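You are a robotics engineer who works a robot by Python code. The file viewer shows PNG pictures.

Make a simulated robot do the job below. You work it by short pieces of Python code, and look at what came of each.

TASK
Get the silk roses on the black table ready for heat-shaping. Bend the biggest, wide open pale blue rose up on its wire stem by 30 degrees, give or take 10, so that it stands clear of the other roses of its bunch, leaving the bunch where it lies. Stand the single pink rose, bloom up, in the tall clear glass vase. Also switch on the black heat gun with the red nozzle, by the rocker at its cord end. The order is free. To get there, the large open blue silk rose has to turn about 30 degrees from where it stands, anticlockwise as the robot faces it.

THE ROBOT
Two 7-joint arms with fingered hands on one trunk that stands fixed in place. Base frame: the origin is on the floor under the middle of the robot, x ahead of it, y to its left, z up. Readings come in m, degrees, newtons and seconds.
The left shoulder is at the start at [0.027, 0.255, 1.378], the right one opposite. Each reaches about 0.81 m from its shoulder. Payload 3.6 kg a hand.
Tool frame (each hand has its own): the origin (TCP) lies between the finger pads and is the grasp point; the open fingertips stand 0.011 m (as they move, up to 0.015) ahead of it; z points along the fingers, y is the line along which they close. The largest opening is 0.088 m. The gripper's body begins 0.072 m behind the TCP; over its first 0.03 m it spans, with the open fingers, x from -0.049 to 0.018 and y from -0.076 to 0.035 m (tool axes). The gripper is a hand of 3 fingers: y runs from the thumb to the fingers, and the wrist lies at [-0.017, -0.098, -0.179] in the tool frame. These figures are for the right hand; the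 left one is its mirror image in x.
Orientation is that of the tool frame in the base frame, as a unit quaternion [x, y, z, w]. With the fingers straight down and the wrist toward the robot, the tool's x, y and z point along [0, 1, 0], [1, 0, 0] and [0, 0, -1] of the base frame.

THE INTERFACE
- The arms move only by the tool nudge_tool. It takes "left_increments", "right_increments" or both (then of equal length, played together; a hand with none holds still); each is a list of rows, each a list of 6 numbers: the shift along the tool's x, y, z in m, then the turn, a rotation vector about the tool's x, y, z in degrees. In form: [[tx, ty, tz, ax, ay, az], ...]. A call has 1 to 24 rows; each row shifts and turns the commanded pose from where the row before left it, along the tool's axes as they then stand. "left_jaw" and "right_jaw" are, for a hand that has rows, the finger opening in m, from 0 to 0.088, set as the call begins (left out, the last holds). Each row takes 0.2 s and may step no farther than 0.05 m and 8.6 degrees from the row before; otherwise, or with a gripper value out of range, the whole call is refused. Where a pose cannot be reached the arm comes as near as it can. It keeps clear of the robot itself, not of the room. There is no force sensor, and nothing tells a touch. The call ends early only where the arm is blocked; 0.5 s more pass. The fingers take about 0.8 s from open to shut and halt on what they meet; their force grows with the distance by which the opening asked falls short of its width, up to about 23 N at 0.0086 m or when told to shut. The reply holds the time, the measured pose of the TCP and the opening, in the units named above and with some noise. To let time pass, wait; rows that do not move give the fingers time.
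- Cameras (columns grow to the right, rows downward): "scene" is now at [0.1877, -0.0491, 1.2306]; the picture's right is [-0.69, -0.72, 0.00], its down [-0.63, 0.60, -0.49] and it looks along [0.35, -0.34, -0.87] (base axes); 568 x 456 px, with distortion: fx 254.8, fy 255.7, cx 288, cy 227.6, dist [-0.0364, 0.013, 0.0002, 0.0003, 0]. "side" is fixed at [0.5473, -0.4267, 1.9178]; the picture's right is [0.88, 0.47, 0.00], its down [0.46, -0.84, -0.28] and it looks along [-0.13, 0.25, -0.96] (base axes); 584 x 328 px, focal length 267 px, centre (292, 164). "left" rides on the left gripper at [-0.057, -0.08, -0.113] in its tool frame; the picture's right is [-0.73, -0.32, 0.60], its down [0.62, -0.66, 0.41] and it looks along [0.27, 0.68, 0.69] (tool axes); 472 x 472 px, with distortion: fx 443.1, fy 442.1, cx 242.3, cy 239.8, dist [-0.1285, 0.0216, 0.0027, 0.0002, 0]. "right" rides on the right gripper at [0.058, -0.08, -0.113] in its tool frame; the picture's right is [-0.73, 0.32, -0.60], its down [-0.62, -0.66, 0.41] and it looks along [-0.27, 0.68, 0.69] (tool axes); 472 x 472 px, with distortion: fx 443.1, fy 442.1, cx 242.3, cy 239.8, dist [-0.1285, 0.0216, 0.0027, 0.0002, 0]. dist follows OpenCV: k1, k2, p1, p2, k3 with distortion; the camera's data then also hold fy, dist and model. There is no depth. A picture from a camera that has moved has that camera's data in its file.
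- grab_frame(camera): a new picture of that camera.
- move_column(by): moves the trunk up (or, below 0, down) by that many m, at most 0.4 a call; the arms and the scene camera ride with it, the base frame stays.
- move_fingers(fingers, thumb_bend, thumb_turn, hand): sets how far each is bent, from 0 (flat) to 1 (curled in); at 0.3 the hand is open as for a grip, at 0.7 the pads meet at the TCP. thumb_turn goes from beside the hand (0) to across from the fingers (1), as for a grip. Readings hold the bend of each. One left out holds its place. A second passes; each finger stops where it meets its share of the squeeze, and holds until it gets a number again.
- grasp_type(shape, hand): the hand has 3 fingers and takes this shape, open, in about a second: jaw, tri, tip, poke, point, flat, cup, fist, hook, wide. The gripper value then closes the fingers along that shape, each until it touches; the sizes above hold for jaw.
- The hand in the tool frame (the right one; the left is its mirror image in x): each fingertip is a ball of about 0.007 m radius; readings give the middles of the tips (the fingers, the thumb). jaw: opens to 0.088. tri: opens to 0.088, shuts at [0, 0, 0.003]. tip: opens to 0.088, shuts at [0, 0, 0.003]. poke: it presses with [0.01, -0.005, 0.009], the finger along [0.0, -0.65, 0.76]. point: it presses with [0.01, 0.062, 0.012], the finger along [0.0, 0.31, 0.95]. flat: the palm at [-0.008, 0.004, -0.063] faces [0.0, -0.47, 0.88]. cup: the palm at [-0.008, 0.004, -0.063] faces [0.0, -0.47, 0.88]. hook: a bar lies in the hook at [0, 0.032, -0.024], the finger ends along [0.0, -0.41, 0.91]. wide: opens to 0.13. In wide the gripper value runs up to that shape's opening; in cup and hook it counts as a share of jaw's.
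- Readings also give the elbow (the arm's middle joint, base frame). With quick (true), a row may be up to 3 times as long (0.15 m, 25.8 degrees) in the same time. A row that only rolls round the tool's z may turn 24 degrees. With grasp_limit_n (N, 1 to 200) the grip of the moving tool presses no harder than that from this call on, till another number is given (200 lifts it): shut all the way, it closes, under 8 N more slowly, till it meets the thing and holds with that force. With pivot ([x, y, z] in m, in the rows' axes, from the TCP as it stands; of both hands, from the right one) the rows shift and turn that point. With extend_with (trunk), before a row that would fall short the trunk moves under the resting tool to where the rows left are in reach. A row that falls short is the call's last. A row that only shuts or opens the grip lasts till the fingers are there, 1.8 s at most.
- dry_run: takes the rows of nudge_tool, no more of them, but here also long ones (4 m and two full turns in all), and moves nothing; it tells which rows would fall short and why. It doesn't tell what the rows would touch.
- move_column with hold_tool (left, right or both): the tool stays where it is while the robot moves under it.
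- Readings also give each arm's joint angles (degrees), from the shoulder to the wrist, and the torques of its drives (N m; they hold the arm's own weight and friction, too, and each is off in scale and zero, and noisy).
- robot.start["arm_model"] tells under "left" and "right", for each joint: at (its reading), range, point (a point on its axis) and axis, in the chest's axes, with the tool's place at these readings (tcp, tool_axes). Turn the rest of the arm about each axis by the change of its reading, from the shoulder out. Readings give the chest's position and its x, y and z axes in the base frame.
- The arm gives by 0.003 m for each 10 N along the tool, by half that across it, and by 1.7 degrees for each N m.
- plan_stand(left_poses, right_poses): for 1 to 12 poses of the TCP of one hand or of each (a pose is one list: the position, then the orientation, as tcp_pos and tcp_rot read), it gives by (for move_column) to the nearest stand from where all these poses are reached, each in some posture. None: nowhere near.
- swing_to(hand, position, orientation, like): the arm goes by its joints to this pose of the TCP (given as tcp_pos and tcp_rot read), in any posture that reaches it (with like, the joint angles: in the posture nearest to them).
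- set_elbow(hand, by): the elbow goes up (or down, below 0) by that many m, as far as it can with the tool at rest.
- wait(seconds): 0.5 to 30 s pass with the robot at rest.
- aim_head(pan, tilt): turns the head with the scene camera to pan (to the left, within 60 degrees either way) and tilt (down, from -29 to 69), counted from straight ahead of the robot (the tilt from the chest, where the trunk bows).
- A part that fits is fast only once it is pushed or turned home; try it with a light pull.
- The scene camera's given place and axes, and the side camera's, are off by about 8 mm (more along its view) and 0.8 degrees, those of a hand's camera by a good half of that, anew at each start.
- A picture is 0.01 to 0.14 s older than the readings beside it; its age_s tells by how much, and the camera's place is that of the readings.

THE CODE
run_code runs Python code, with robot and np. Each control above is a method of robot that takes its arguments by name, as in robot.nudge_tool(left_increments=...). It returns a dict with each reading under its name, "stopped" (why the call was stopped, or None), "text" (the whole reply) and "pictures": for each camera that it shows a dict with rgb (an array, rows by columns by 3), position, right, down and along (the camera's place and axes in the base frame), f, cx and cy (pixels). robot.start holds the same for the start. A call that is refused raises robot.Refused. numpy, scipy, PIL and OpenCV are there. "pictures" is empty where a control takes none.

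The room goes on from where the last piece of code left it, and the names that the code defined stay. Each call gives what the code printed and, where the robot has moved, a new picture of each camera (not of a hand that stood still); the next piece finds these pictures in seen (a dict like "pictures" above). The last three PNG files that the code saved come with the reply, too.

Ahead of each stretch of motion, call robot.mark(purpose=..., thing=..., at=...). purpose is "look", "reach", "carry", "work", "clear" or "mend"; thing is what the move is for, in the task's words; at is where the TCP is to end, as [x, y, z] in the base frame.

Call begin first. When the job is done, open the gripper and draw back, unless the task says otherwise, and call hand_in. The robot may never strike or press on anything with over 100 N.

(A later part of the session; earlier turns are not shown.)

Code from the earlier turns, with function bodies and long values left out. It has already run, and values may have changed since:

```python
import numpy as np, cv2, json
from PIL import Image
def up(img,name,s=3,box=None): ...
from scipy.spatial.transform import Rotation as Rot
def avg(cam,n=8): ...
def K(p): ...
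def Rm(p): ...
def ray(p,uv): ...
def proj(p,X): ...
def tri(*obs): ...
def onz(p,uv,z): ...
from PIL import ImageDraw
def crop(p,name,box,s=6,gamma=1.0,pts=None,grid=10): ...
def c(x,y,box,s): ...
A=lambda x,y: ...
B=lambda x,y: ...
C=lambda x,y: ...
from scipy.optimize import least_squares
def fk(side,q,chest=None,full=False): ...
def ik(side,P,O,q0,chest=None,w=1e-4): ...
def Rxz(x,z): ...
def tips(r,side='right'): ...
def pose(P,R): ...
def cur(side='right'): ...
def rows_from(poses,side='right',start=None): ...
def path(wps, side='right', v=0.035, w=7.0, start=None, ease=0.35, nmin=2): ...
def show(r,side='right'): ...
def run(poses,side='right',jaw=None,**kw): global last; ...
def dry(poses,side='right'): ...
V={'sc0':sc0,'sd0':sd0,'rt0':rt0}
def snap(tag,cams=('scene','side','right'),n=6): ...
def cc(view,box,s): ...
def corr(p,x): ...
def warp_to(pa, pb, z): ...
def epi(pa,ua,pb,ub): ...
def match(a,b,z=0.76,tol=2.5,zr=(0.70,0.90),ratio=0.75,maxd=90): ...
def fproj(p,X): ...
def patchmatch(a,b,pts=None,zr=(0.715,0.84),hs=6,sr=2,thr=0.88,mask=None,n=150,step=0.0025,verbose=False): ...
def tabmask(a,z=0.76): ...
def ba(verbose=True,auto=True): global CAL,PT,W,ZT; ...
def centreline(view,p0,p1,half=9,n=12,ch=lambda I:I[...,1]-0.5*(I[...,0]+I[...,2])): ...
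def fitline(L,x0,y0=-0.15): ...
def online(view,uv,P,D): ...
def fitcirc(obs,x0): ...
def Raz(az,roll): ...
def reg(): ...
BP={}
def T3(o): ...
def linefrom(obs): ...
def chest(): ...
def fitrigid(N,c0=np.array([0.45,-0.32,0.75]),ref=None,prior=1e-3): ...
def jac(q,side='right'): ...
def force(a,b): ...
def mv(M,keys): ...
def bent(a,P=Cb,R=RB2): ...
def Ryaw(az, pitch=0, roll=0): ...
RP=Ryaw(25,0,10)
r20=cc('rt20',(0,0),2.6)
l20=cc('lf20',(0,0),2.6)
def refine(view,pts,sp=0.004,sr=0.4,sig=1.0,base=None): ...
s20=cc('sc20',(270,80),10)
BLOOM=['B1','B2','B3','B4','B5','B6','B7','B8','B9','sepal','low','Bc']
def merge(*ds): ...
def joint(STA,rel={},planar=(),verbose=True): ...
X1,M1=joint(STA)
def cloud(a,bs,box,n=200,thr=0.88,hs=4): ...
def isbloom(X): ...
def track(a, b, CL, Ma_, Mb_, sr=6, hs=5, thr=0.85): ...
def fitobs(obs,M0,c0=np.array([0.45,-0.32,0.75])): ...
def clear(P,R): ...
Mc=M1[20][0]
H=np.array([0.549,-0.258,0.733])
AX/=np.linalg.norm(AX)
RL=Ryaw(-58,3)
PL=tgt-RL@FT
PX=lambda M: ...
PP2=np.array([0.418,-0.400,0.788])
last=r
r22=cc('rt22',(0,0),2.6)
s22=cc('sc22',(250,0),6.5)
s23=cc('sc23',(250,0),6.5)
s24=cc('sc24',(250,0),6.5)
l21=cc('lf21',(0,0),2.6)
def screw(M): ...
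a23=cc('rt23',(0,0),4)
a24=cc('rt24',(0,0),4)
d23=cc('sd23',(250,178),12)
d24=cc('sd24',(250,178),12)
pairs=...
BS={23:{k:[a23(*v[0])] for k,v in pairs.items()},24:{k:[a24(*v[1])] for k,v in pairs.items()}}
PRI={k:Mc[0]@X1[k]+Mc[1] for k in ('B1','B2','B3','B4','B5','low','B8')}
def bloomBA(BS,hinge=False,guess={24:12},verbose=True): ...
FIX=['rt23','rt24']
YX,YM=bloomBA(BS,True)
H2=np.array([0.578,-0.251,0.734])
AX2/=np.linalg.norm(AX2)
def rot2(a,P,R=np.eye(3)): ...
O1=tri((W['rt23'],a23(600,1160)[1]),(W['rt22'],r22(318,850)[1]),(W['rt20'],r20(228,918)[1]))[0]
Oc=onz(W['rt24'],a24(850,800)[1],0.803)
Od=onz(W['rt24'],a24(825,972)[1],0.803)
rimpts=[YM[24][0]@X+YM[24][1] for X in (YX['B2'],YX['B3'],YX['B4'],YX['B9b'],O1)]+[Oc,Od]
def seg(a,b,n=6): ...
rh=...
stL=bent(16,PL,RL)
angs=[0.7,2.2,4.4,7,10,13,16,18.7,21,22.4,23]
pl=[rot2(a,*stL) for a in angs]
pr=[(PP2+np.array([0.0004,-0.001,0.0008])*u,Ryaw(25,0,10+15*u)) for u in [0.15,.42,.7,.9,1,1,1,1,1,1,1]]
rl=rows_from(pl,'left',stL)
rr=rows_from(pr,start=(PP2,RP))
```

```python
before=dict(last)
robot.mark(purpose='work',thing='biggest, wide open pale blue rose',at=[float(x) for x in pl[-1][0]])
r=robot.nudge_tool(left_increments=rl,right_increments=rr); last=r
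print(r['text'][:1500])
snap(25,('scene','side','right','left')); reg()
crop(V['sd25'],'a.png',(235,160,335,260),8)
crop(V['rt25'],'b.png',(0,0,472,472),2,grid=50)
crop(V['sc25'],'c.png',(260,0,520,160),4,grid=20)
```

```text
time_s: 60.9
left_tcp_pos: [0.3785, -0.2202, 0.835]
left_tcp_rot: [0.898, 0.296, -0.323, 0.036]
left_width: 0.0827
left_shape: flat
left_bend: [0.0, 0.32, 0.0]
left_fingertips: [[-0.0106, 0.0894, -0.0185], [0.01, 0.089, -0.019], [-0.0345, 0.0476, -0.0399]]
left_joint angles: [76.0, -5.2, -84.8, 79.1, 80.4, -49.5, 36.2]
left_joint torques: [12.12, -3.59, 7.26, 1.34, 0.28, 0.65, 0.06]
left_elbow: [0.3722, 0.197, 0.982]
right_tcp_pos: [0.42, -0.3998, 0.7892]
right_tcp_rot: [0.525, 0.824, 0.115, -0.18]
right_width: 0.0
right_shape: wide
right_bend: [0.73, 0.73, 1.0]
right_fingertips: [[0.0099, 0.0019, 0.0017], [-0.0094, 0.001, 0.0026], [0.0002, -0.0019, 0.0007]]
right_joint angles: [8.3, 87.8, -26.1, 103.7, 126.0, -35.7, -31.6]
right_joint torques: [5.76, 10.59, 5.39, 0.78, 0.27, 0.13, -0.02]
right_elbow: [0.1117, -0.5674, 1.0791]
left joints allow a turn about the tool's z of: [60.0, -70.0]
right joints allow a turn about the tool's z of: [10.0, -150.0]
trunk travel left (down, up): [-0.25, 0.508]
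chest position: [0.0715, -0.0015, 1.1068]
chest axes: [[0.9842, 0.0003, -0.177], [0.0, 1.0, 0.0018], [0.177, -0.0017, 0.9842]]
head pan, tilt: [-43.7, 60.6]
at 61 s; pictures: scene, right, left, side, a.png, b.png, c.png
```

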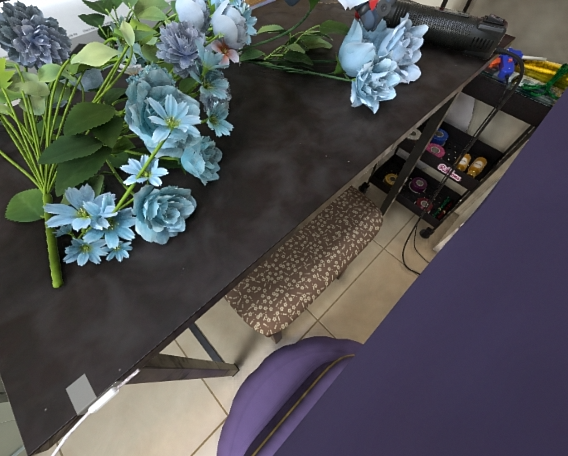

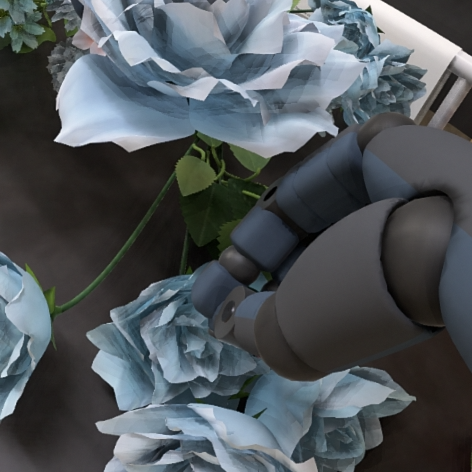

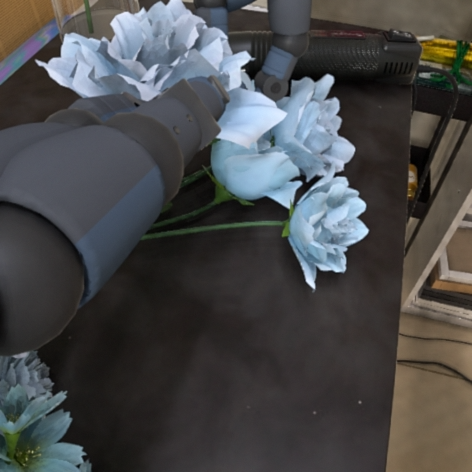

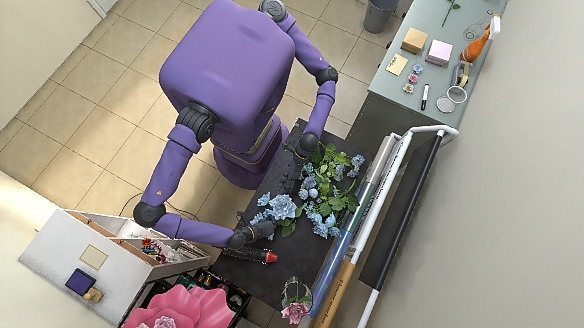

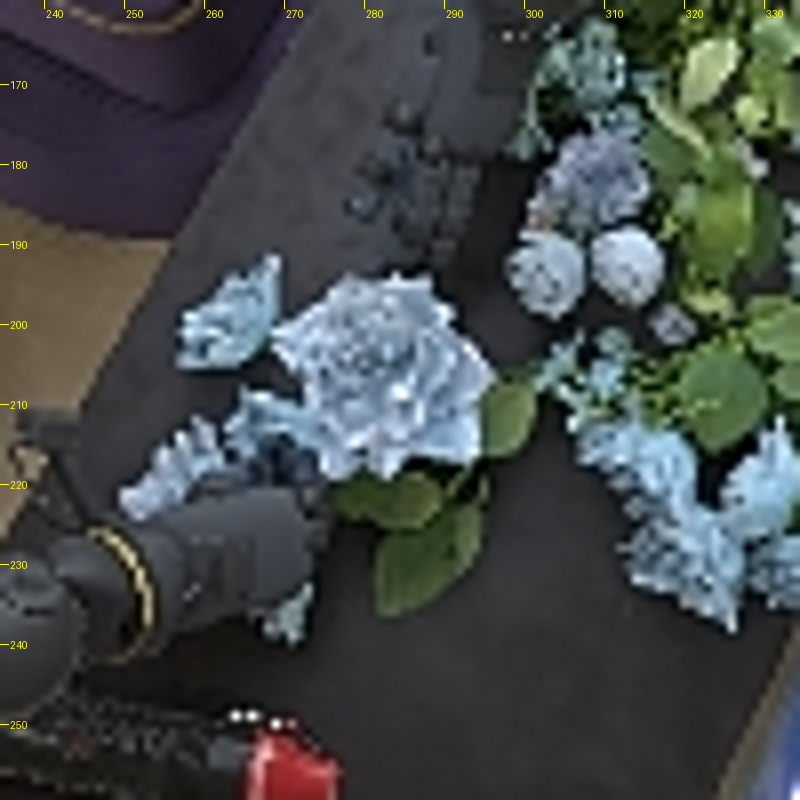

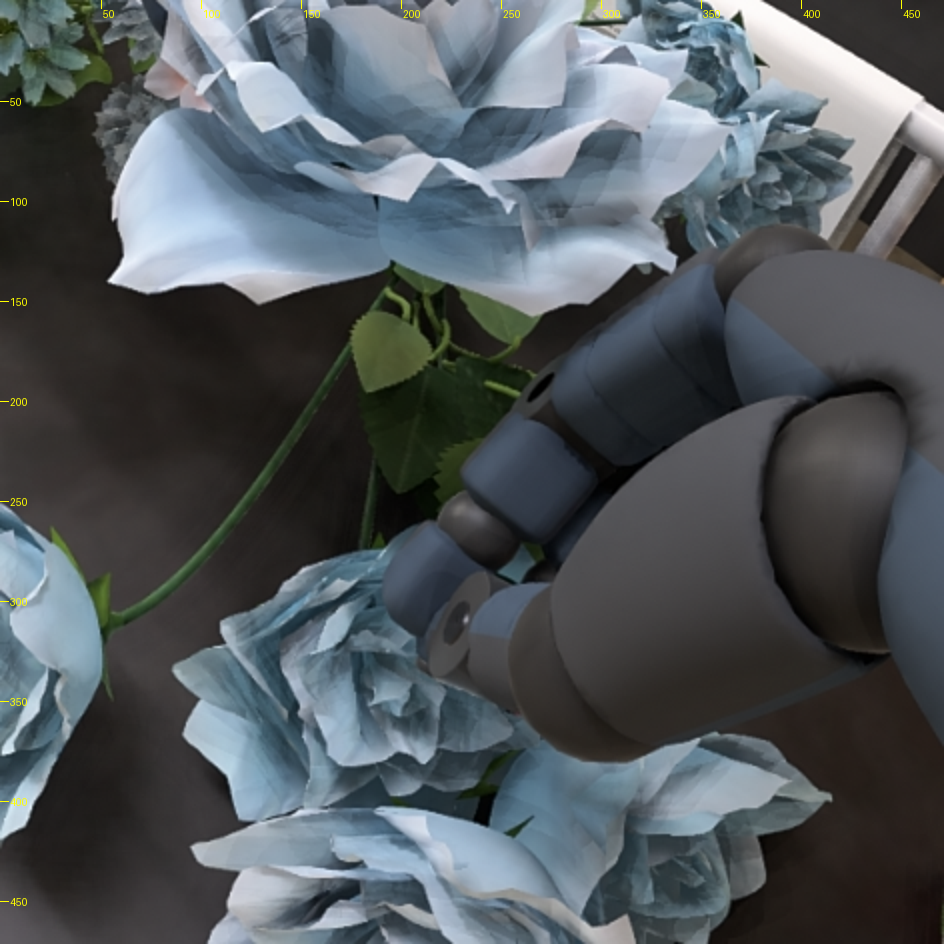

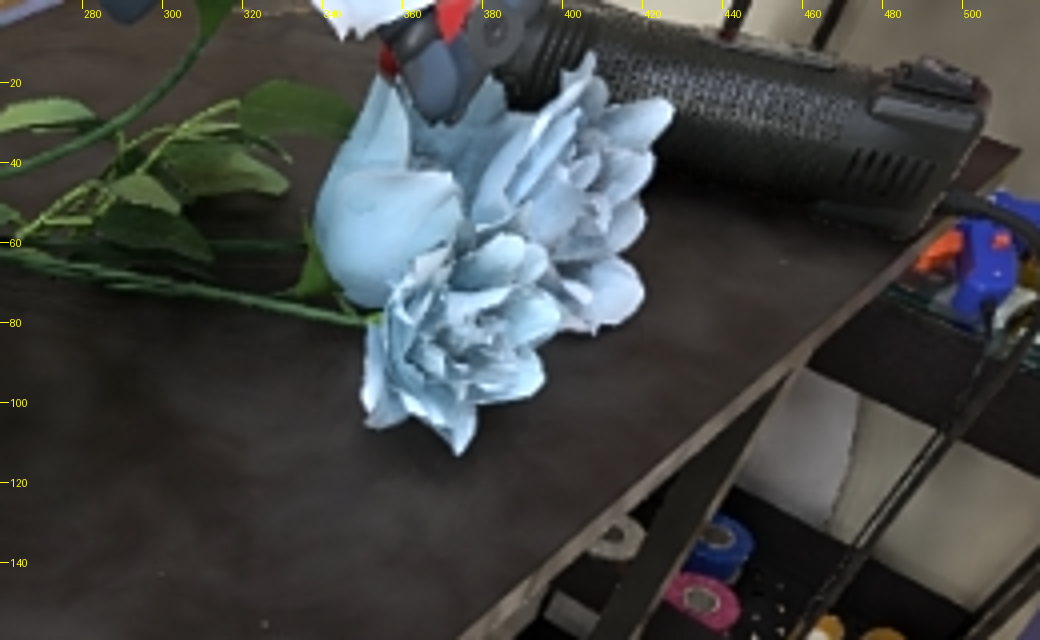

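```python
print(list(YX.keys()))
for k,v in YX.items(): print(k,v)
print(BS.keys())
for s in BS:
    print(s,{k:[(v,np.round(uv,1).tolist()) for v,uv in o] for k,o in BS[s].items()})
def Mh(a):
    Q=Rot.from_rotvec(np.array(AX2)/np.linalg.norm(AX2)*np.radians(a)).as_matrix(); return Q,np.array(H2)-Q@np.array(H2)
M=Mh(30.6)
pts={k:M[0]@v+M[1] for k,v in YX.items()}
for vw in ['sd25','rt25','lf25','sc25']:
    print(vw,{k:np.round(proj(W[vw],p)[0],1).tolist() for k,p in pts.items()})
crop(V['sd25'],'a.png',(260,185,305,230),18,pts=[proj(W['sd25'],p)[0] for p in pts.values()],grid=5)
crop(V['rt25'],'b.png',(30,0,400,200),3,pts=[proj(W['rt25'],p)[0] for p in pts.values()],grid=20)
crop(V['lf25'],'c.png',(20,0,320,180),4,pts=[proj(W['lf25'],p)[0] for p in pts.values()],grid=20)
```

```text
['B1', 'B2', 'B3', 'B4', 'B5', 'B8', 'B9a', 'B9b', 'B9c', 'I1', 'I10', 'I11', 'I12', 'I13', 'I3', 'I5', 'I6', 'I7', 'I8', 'I9', 'P8', 'bud1', 'bud2', 'low']
B1 [ 0.4475 -0.3004  0.8198]
B2 [ 0.4563 -0.3415  0.8134]
B3 [ 0.4207 -0.3671  0.8044]
B4 [ 0.3959 -0.3633  0.7972]
B5 [ 0.3726 -0.2776  0.7719]
B8 [ 0.3626 -0.3271  0.7758]
B9a [ 0.3786 -0.3544  0.7811]
B9b [ 0.3852 -0.3554  0.7791]
B9c [ 0.3888 -0.3542  0.781 ]
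I1 [ 0.3956 -0.35    0.7951]
I10 [ 0.3904 -0.3301  0.8045]
I11 [ 0.3776 -0.3234  0.7968]
I12 [ 0.3763 -0.334   0.7978]
I13 [ 0.4164 -0.3498  0.8063]
I3 [ 0.4117 -0.3581  0.7969]
I5 [ 0.3911 -0.3575  0.7866]
I6 [ 0.4133 -0.3398  0.8049]
I7 [ 0.4132 -0.322   0.8158]
I8 [ 0.3956 -0.3463  0.8072]
I9 [ 0.4002 -0.3233  0.8068]
P8 [ 0.3757 -0.3454  0.7748]
bud1 [ 0.3949 -0.3134  0.8141]
bud2 [ 0.3944 -0.3191  0.816 ]
low [ 0.3728 -0.2983  0.7438]
dict_keys([23, 24, 22])
23 {'B2': [('rt23', [235.2, 119.0]), ('sd23', [283.4, 209.3])], 'B3': [('rt23', [201.2, 213.2]), ('sc23', [356.4, 13.7])], 'B4': [('rt23', [127.5, 242.5]), ('sc23', [368.7, 21.8])], 'I3': [('rt23', [156.0, 213.5])], 'I1': [('rt23', [102.2, 213.8])], 'I5': [('rt23', [96.8, 250.2])], 'B9b': [('rt23', [74.0, 263.8])], 'B9a': [('rt23', [55.8, 266.5])], 'P8': [('rt23', [30.5, 257.2])], 'B9c': [('rt23', [82.8, 254.0])], 'I6': [('rt23', [137.5, 155.8])], 'I7': [('rt23', [116.2, 95.2])], 'I8': [('rt23', [105.0, 182.0])], 'I9': [('rt23', [78.2, 125.8])], 'bud1': [('rt23', [51.2, 88.8])], 'bud2': [('rt23', [60.8, 98.8])], 'I10': [('rt23', [60.2, 153.2])], 'I11': [('rt23', [8.2, 164.5])], 'I12': [('rt23', [21.2, 189.5])], 'I13': [('rt23', [162.5, 173.2])], 'B1': [('sd23', [285.4, 199.6])], 'low': [('sc23', [341.0, 102.9])], 'B8': [('sc23', [369.2, 71.0])], 'B5': [('sc23', [333.3, 87.7])]}
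24 {'B2': [('rt24', [277.8, 77.0]), ('sd24', [286.2, 210.2])], 'B3': [('rt24', [260.5, 159.5]), ('sd24', [274.9, 212.3])], 'B4': [('rt24', [191.0, 182.2]), ('sc24', [369.2, 13.0])], 'I3': [('rt24', [212.5, 158.5])], 'I1': [('rt24', [159.5, 155.0])], 'I5': [('rt24', [152.0, 195.2])], 'B9b': [('rt24', [123.2, 211.2])], 'B9a': [('rt24', [106.5, 211.2])], 'P8': [('rt24', [73.5, 204.5])], 'B9c': [('rt24', [132.2, 201.0])], 'I6': [('rt24', [191.8, 100.8])], 'I7': [('rt24', [172.5, 36.0])], 'I8': [('rt24', [169.0, 115.2])], 'I9': [('rt24', [132.2, 62.2])], 'bud1': [('rt24', [108.8, 21.0])], 'bud2': [('rt24', [121.2, 27.0])], 'I10': [('rt24', [117.5, 85.5])], 'I11': [('rt24', [58.8, 94.8])], 'I12': [('rt24', [77.0, 118.8])], 'I13': [('rt24', [220.0, 118.0])], 'B1': [('sd24', [288.4, 200.2])], 'B8': [('sc24', [371.0, 34.9])]}
22 {'B2': [('rt20', [154.5, 221.8]), ('rt22', [196.4, 177.2]), ('lf20', [195.3, 172.6]), ('lf21', [72.6, 71.0])], 'B3': [('rt20', [120.7, 297.6]), ('rt22', [160.7, 264.1]), ('sc22', [356.7, 14.1])], 'B4': [('rt20', [68.7, 325.7]), ('rt22', [100.3, 292.6]), ('sc22', [369.5, 22.6])], 'I1': [('rt20', [50.7, 303.3]), ('rt22', [78.3, 268.0])], 'I3': [('rt20', [93.0, 300.3]), ('rt22', [126.4, 265.7])], 'P8': [('rt22', [20.7, 304.5])], 'bud1': [('rt22', [39.1, 174.5])], 'I6': [('rt20', [75.3, 260.3]), ('rt22', [108.3, 218.0])], 'I5': [('rt20', [50.3, 329.1]), ('rt22', [75.7, 298.3])], 'B9a': [('rt20', [19.5, 341.0]), ('rt22', [39.9, 313.0])], 'low': [('sc22', [341.3, 104.6]), ('lf20', [334.9, 227.2]), ('sc20', [318.2, 170.5]), ('lf21', [234.1, 123.3])], 'B1': [('lf20', [193.0, 206.0]), ('lf21', [53.3, 98.0])], 'B5': [('sc22', [333.8, 90.0]), ('lf20', [316.8, 232.2])], 'B8': [('sc22', [369.5, 73.0]), ('sc20', [337.5, 151.7])]}
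sd25 {'B1': [300.3, 202.7], 'B2': [297.3, 213.4], 'B3': [286.4, 215.4], 'B4': [280.8, 211.7], 'B5': [281.6, 189.4], 'B8': [275.0, 199.4], 'B9a': [276.2, 207.6], 'B9b': [277.2, 208.6], 'B9c': [278.3, 208.7], 'I1': [281.8, 208.5], 'I10': [283.9, 203.1], 'I11': [281.0, 200.1], 'I12': [279.7, 202.4], 'I13': [287.5, 210.8], 'I3': [284.5, 212.2], 'I5': [279.1, 209.7], 'I6': [287.7, 208.1], 'I7': [290.8, 203.8], 'I8': [283.7, 207.5], 'I9': [286.9, 202.6], 'P8': [275.8, 205.2], 'bud1': [287.7, 199.6], 'bud2': [287.2, 200.9], 'low': [276.4, 194.5]}
rt25 {'B1': [256.7, -87.7], 'B2': [338.6, -39.7], 'B3': [366.9, -42.3], 'B4': [325.8, -63.8], 'B5': [44.9, -77.9], 'B8': [129.9, -79.6], 'B9a': [249.9, -47.6], 'B9b': [260.1, -28.5], 'B9c': [265.0, -30.4], 'I1': [283.0, -68.6], 'I10': [235.0, -120.9], 'I11': [184.6, -125.5], 'I12': [212.3, -126.1], 'I13': [320.1, -68.0], 'I3': [325.2, -41.9], 'I5': [286.2, -42.3], 'I6': [289.9, -76.2], 'I7': [260.5, -116.4], 'I8': [290.4, -109.2], 'I9': [235.4, -113.3], 'P8': [207.7, -38.2], 'bud1': [213.6, -148.6], 'bud2': [229.0, -152.9], 'low': [52.5, 19.1]}
lf25 {'B1': [-12.6, 48.7], 'B2': [30.3, 13.6], 'B3': [112.2, -30.4], 'B4': [157.7, -36.8], 'B5': [182.5, 114.0], 'B8': [227.7, 16.5], 'B9a': [203.2, -13.1], 'B9b': [194.3, -4.7], 'B9c': [185.0, -3.7], 'I1': [152.6, -18.8], 'I10': [133.6, -19.4], 'I11': [164.9, -8.2], 'I12': [173.4, -25.3], 'I13': [102.9, -19.6], 'I3': [129.4, -16.2], 'I5': [175.9, -15.4], 'I6': [101.7, -8.7], 'I7': [68.1, -8.0], 'I8': [132.7, -38.3], 'I9': [106.4, -5.1], 'P8': [211.8, 6.8], 'bud1': [93.9, -13.5], 'bud2': [97.0, -26.0], 'low': [233.3, 127.1]}
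sc25 {'B1': [250.0, -86.4], 'B2': [275.7, -87.3], 'B3': [318.4, -107.4], 'B4': [338.1, -113.2], 'B5': [309.5, -49.6], 'B8': [351.7, -86.8], 'B9a': [352.8, -95.9], 'B9b': [348.1, -88.3], 'B9c': [343.7, -88.3], 'I1': [330.6, -104.3], 'I10': [317.9, -116.7], 'I11': [327.4, -110.8], 'I12': [335.8, -118.6], 'I13': [309.9, -106.8], 'I3': [322.3, -98.7], 'I5': [342.0, -96.9], 'I6': [306.3, -102.9], 'I7': [289.1, -114.2], 'I8': [323.6, -124.0], 'I9': [304.1, -109.6], 'P8': [351.7, -83.8], 'bud1': [297.5, -123.7], 'bud2': [301.2, -130.5], 'low': [335.0, -18.6]}
at 61 s; pictures: a.png, b.png, c.png
```

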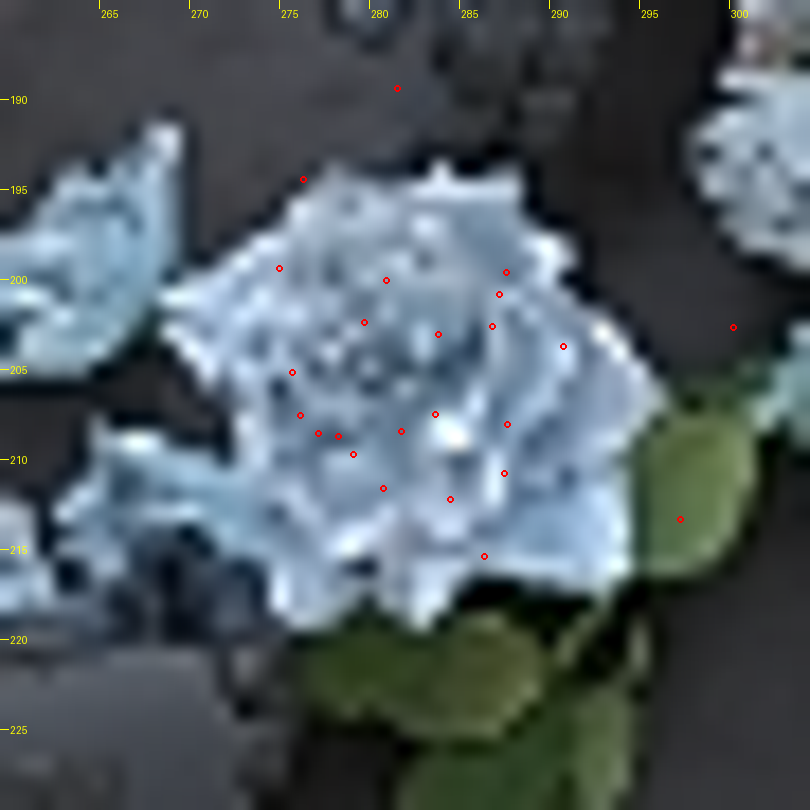

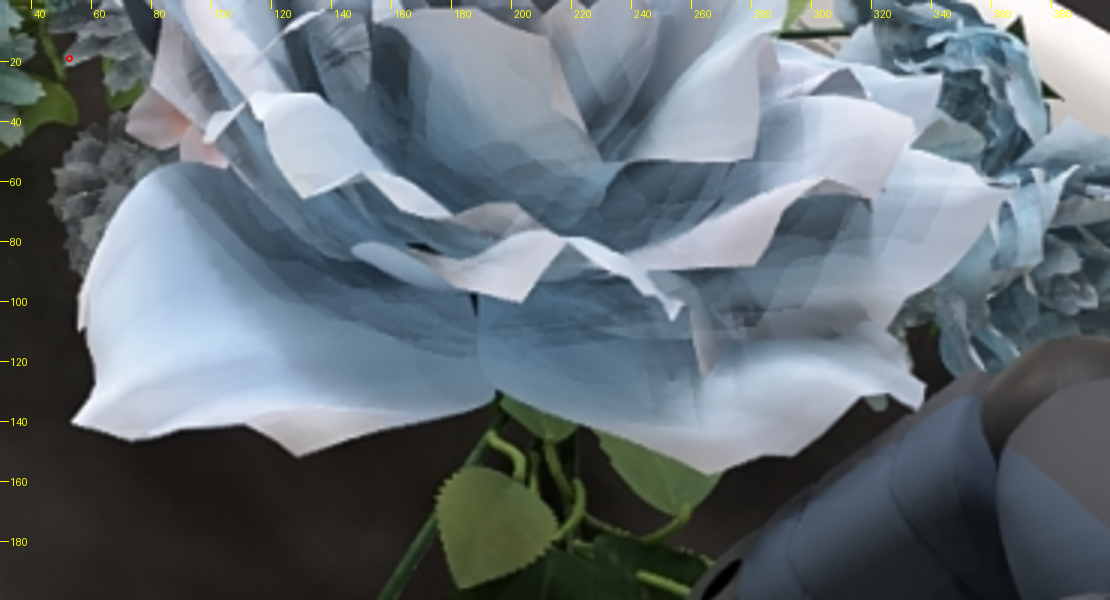

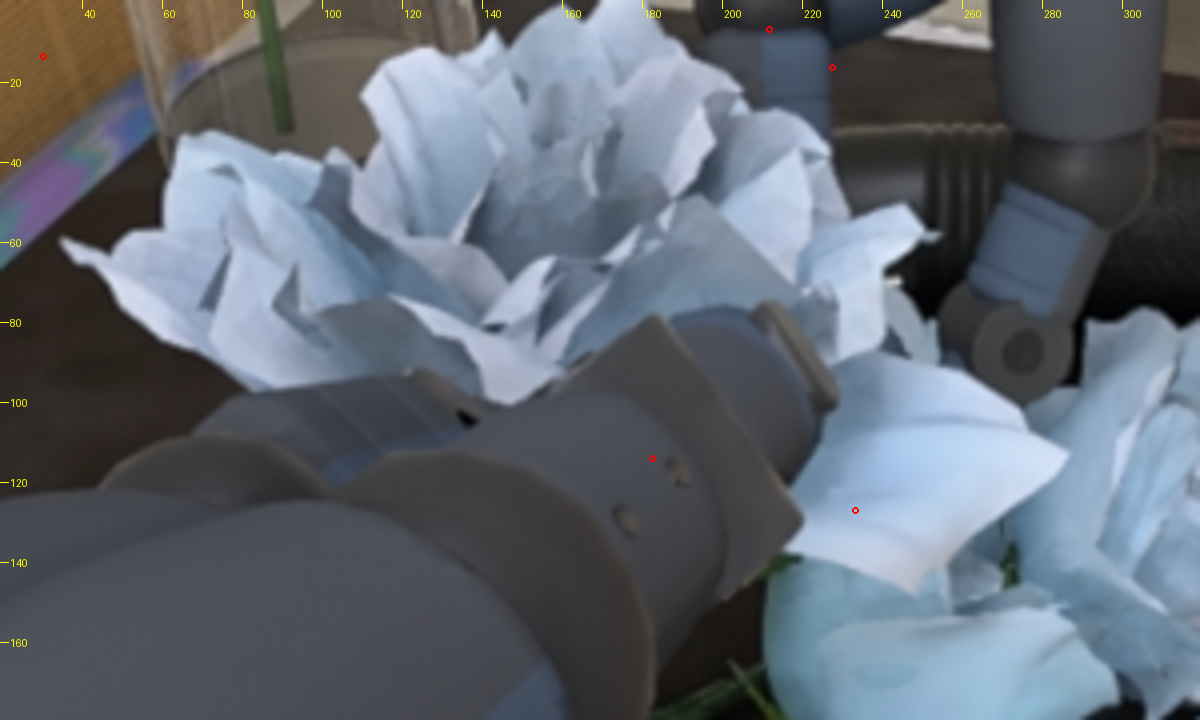

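```python
def lab(view,name,box,s,P,gamma=1.0,grid=20):
    crop(V[view],name,box,s,gamma,grid=grid)
    im=Image.open(name); d=ImageDraw.Draw(im)
    for k,(u,v) in P.items():
        X=(u-box[0]+.5)*s;Y=(v-box[1]+.5)*s; d.ellipse([X-3,Y-3,X+3,Y+3],outline=(255,0,0),width=2); d.text((X+5,Y-5),k,fill=(255,0,0))
    im.save(name)
def pj(view,M): return {k:proj(W[view],M[0]@v+M[1])[0] for k,v in YX.items()}
lab('rt24','a.png',(0,0,370,260),3,pj('rt24',YM[24]))
lab('sd24','b.png',(255,185,300,230),18,pj('sd24',YM[24]),grid=5)
print([k for k in V if k[:2]=='lf'])
lab('lf21','c.png',(20,0,320,180),4,pj('lf21',YM[22]))
```

```text
['lf20', 'lf21', 'lf22', 'lf23', 'lf24', 'lf25']
at 61 s; pictures: a.png, b.png, c.png
```

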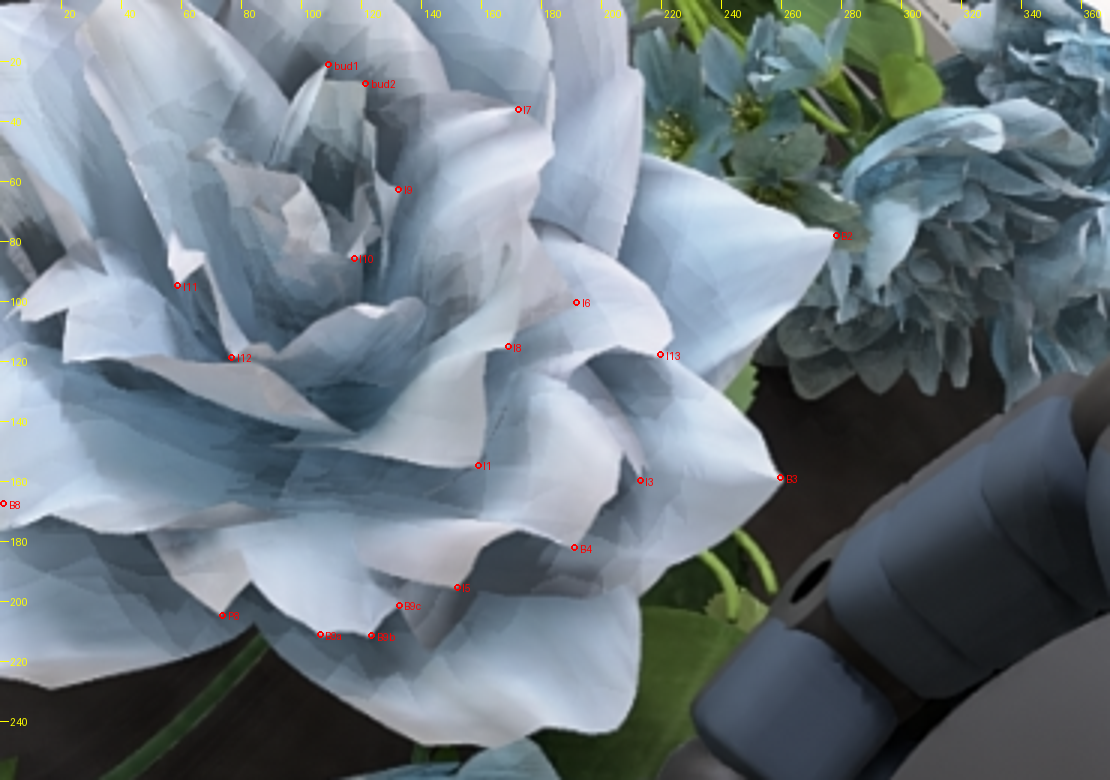

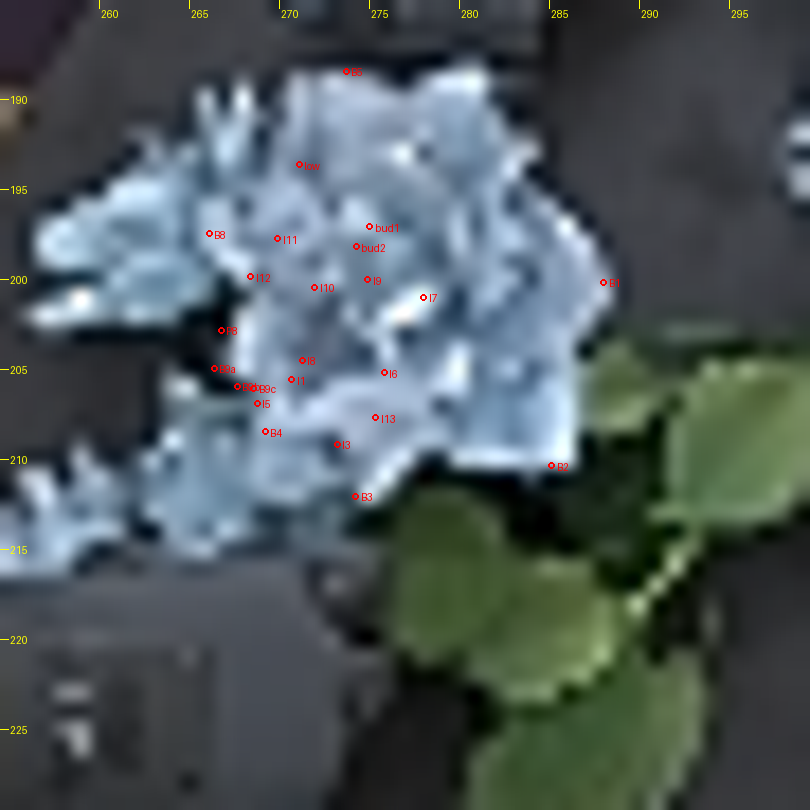

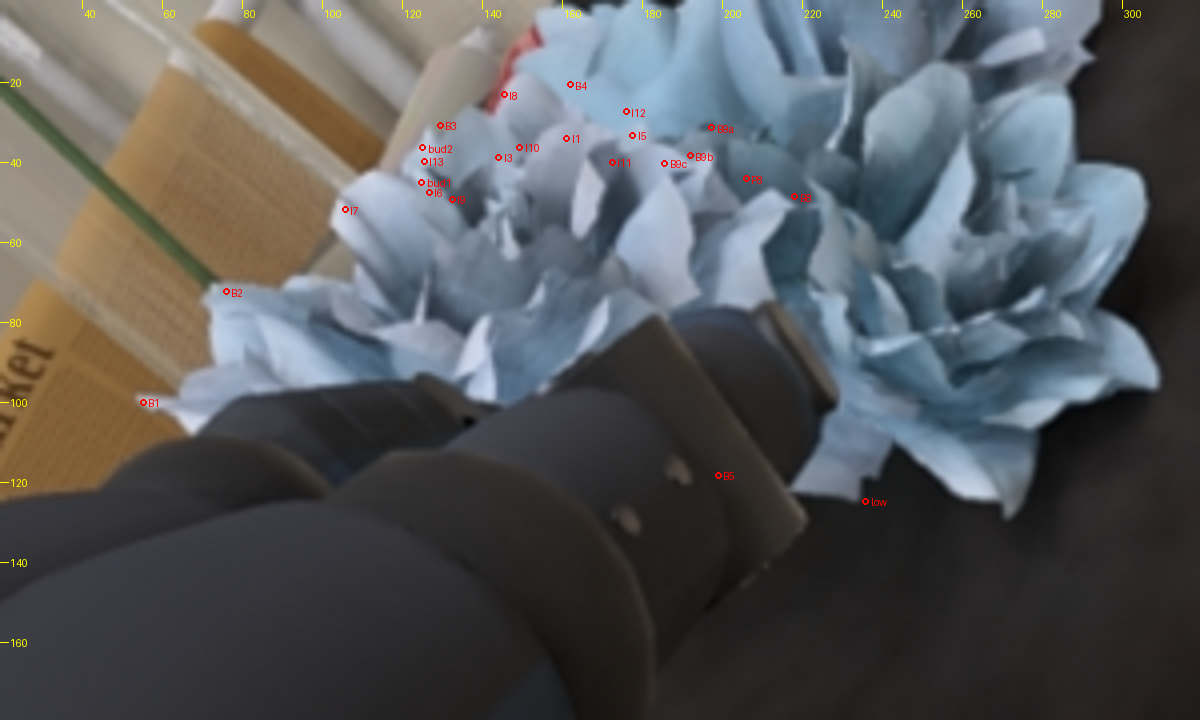

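```python
a=cc('rt25',(30,0,400,200),3); s_=cc('sd25',(260,185,305,230),18); l=cc('lf25',(20,0,320,180),4)
BS[25]={'B1':[s_(662,395),l(60,238)],'B2':[s_(615,575),a(941,76),l(182,136)],'B3':[s_(422,625),a(1006,190)],'B4':[a(877,197)],'I1':[a(756,159)],'I5':[a(767,264)],'P8':[a(523,302)],'I8':[a(759,48)],'I3':[a(912,148)],'low':[l(915,595)]}
YX2,YM2=bloomBA(BS,False,{24:8,25:25})
YXo,YMo=YX,YM
YX=YX2
lab('rt25','a.png',(30,0,400,200),3,pj('rt25',YM2[25]))
lab('sd25','b.png',(260,185,305,230),18,pj('sd25',YM2[25]),grid=5)
lab('lf25','c.png',(20,0,320,180),4,pj('lf25',YM2[25]))
```

```text
cost 104.56973426682197
24 [ 0.0101 -0.0003  0.0244] [0.6 8.1 2.8] sd [1.1 0.7 0.6]
angle 8.6 axis [0.0675 0.9426 0.327 ] point [ 0.5708 -0.2667  0.7536] slide 0.008338128915115426
22 [-0.0006  0.0004 -0.0009] [-1.  -0.3  0. ] sd [0.8 0.6 0.4]
25 [ 0.0489 -0.0125  0.0615] [-0.8 24.   6.5] sd [1.2 0.8 0.6]
angle 24.9 axis [-0.0335  0.9646  0.2614] point [ 0.5752 -0.2549  0.7249] slide 0.002415309688085322
[((23, 'B4', 'sc23'), array([ 0.7, 10. ])), ((23, 'I8', 'rt23'), array([ 0.2, -2.6])), ((24, 'B4', 'sc24'), array([ -3.4, -17.1])), ((24, 'I3', 'rt24'), array([ 5.7, -3.1])), ((24, 'B8', 'sc24'), array([0.8, 3.2])), ((22, 'B3', 'rt20'), array([1.7, 2.1])), ((22, 'B4', 'sc22'), array([0.1, 9.7])), ((22, 'I3', 'rt20'), array([-3.4,  1.7])), ((22, 'bud1', 'rt22'), array([-4.6, -8.4])), ((25, 'I3', 'rt25'), array([-0.3,  3.3]))]
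at 61 s; pictures: a.png, b.png, c.png
```

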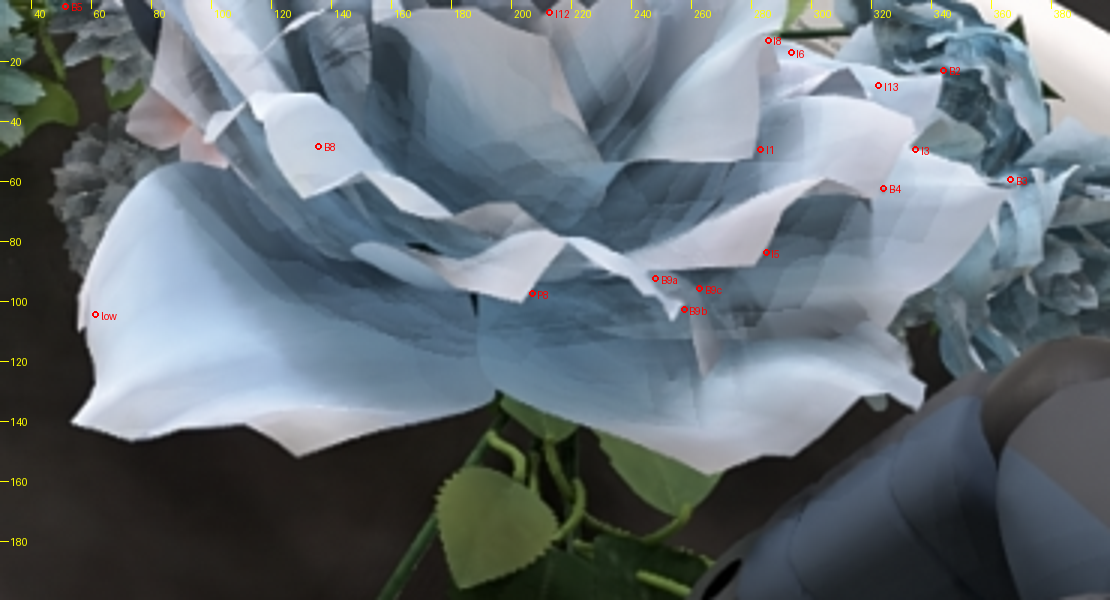

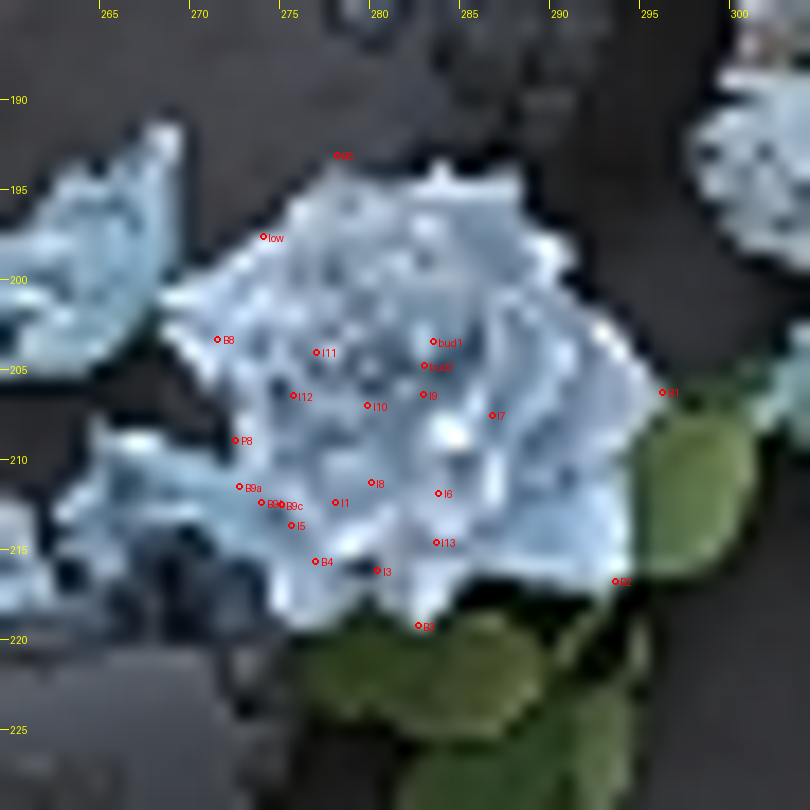

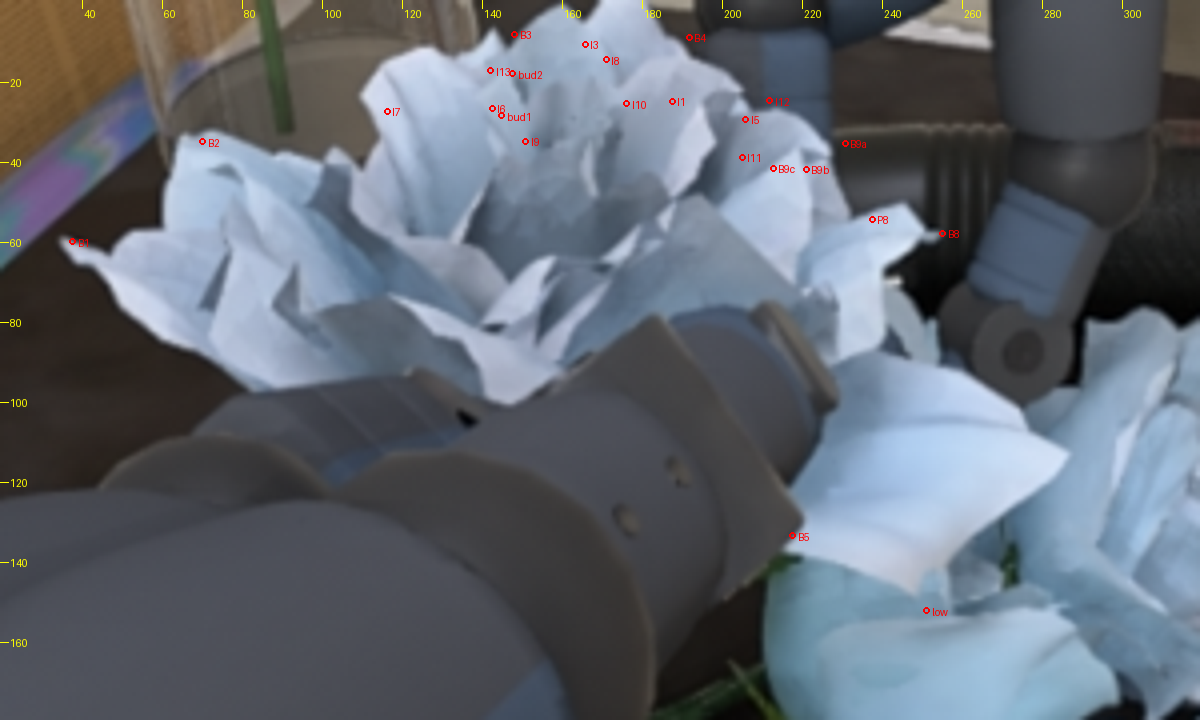

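```python
print([k for k in BP if k not in BLOOM])
def pb(view,M): return {k:proj(W[view],M[0]@v+M[1])[0] for k,v in BP.items() if k not in BLOOM}
lab('sc23','a.png',(220,0,440,130),5,pb('sc23',Mc),0.8)
lab('sc25','b.png',(220,0,440,130),5,pb('sc25',Mc),0.8)
lab('rt25','c.png',(0,130,472,472),2.5,pb('rt25',Mc),0.8,grid=50)
print(Mc); screw(Mc)
```

```text
['r2tip', 'dleaf', 'dleaf2', 'lleaf', 'petiole', 'r3tip', 'r4tip', 'lf3', 'pet2', 'leafbase', 'leaftip', 'leaftip2', 'r5tip', 'r2b', 'r2c']
(array([[ 0.9843,  0.1735, -0.0315],
       [-0.1759,  0.9791, -0.1023],
       [ 0.0131,  0.1063,  0.9943]]), array([0.0994, 0.1573, 0.0351]))
angle 11.8 axis [ 0.5095 -0.1091 -0.8535] point [ 0.5173 -0.383   0.73  ] slide 0.0034855523794219507
at 61 s; pictures: a.png, b.png, c.png
```

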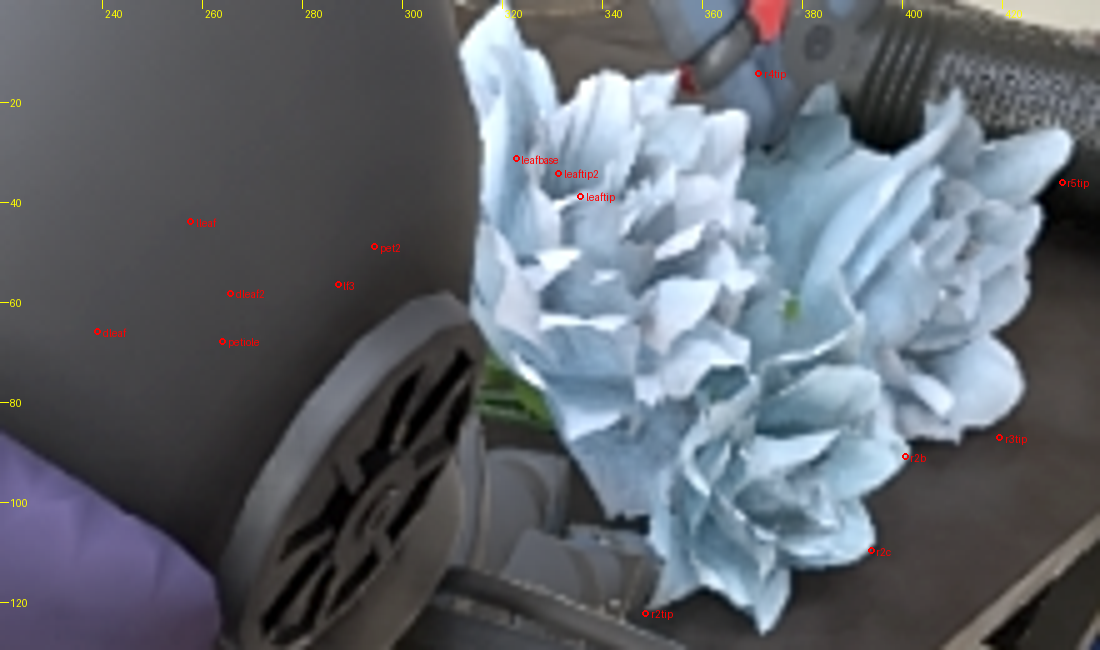

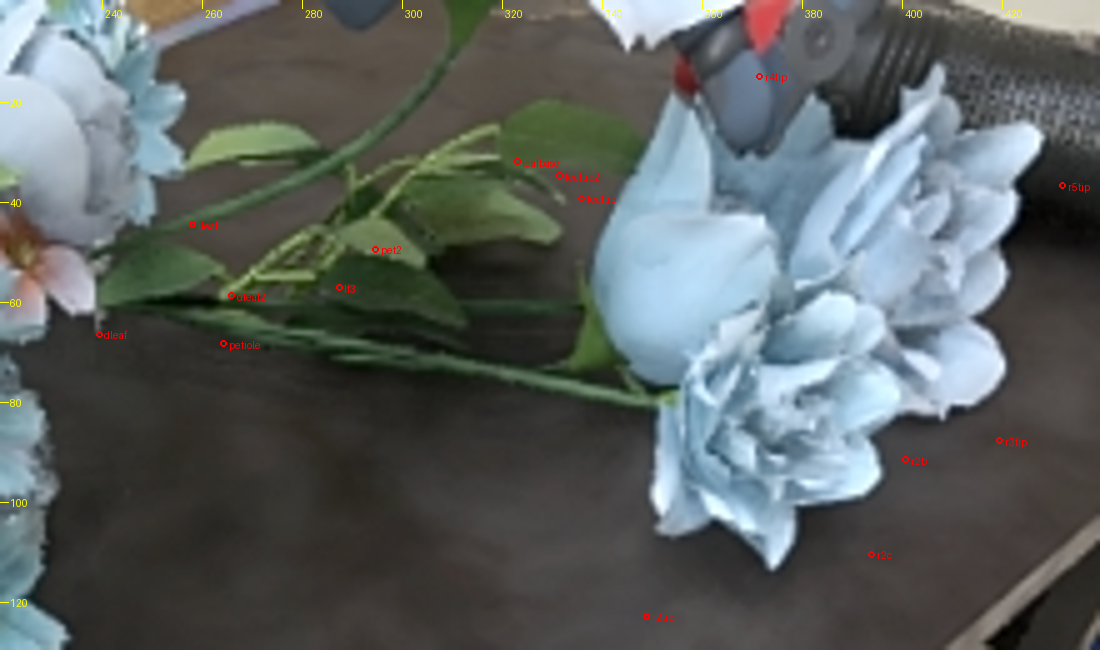

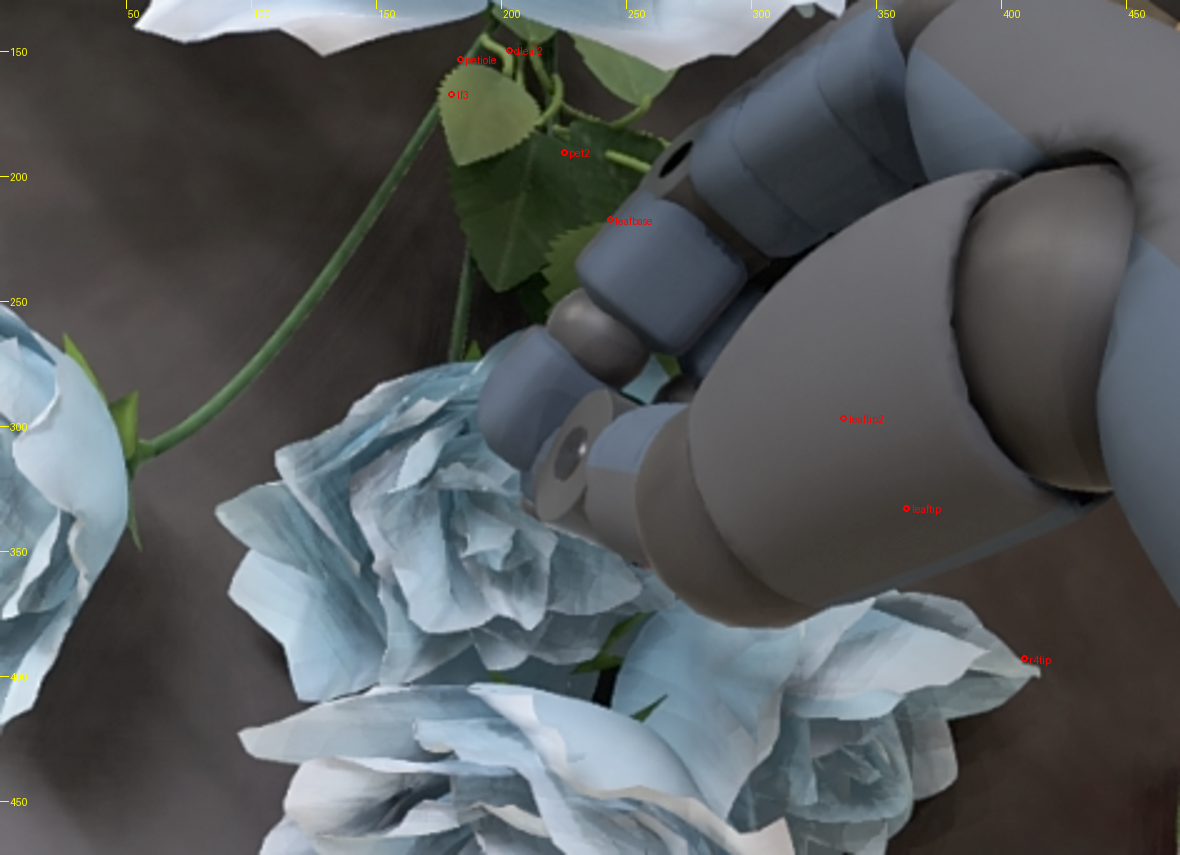

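```python
lab('sd23','a.png',(245,180,320,245),12,pb('sd23',Mc),0.8,grid=5)
lab('sd25','b.png',(245,180,320,245),12,pb('sd25',Mc),0.8,grid=5)
lab('lf25','c.png',(120,50,400,310),4,pb('lf25',Mc),0.8,grid=20)
```

```text
at 61 s; pictures: a.png, b.png, c.png
```

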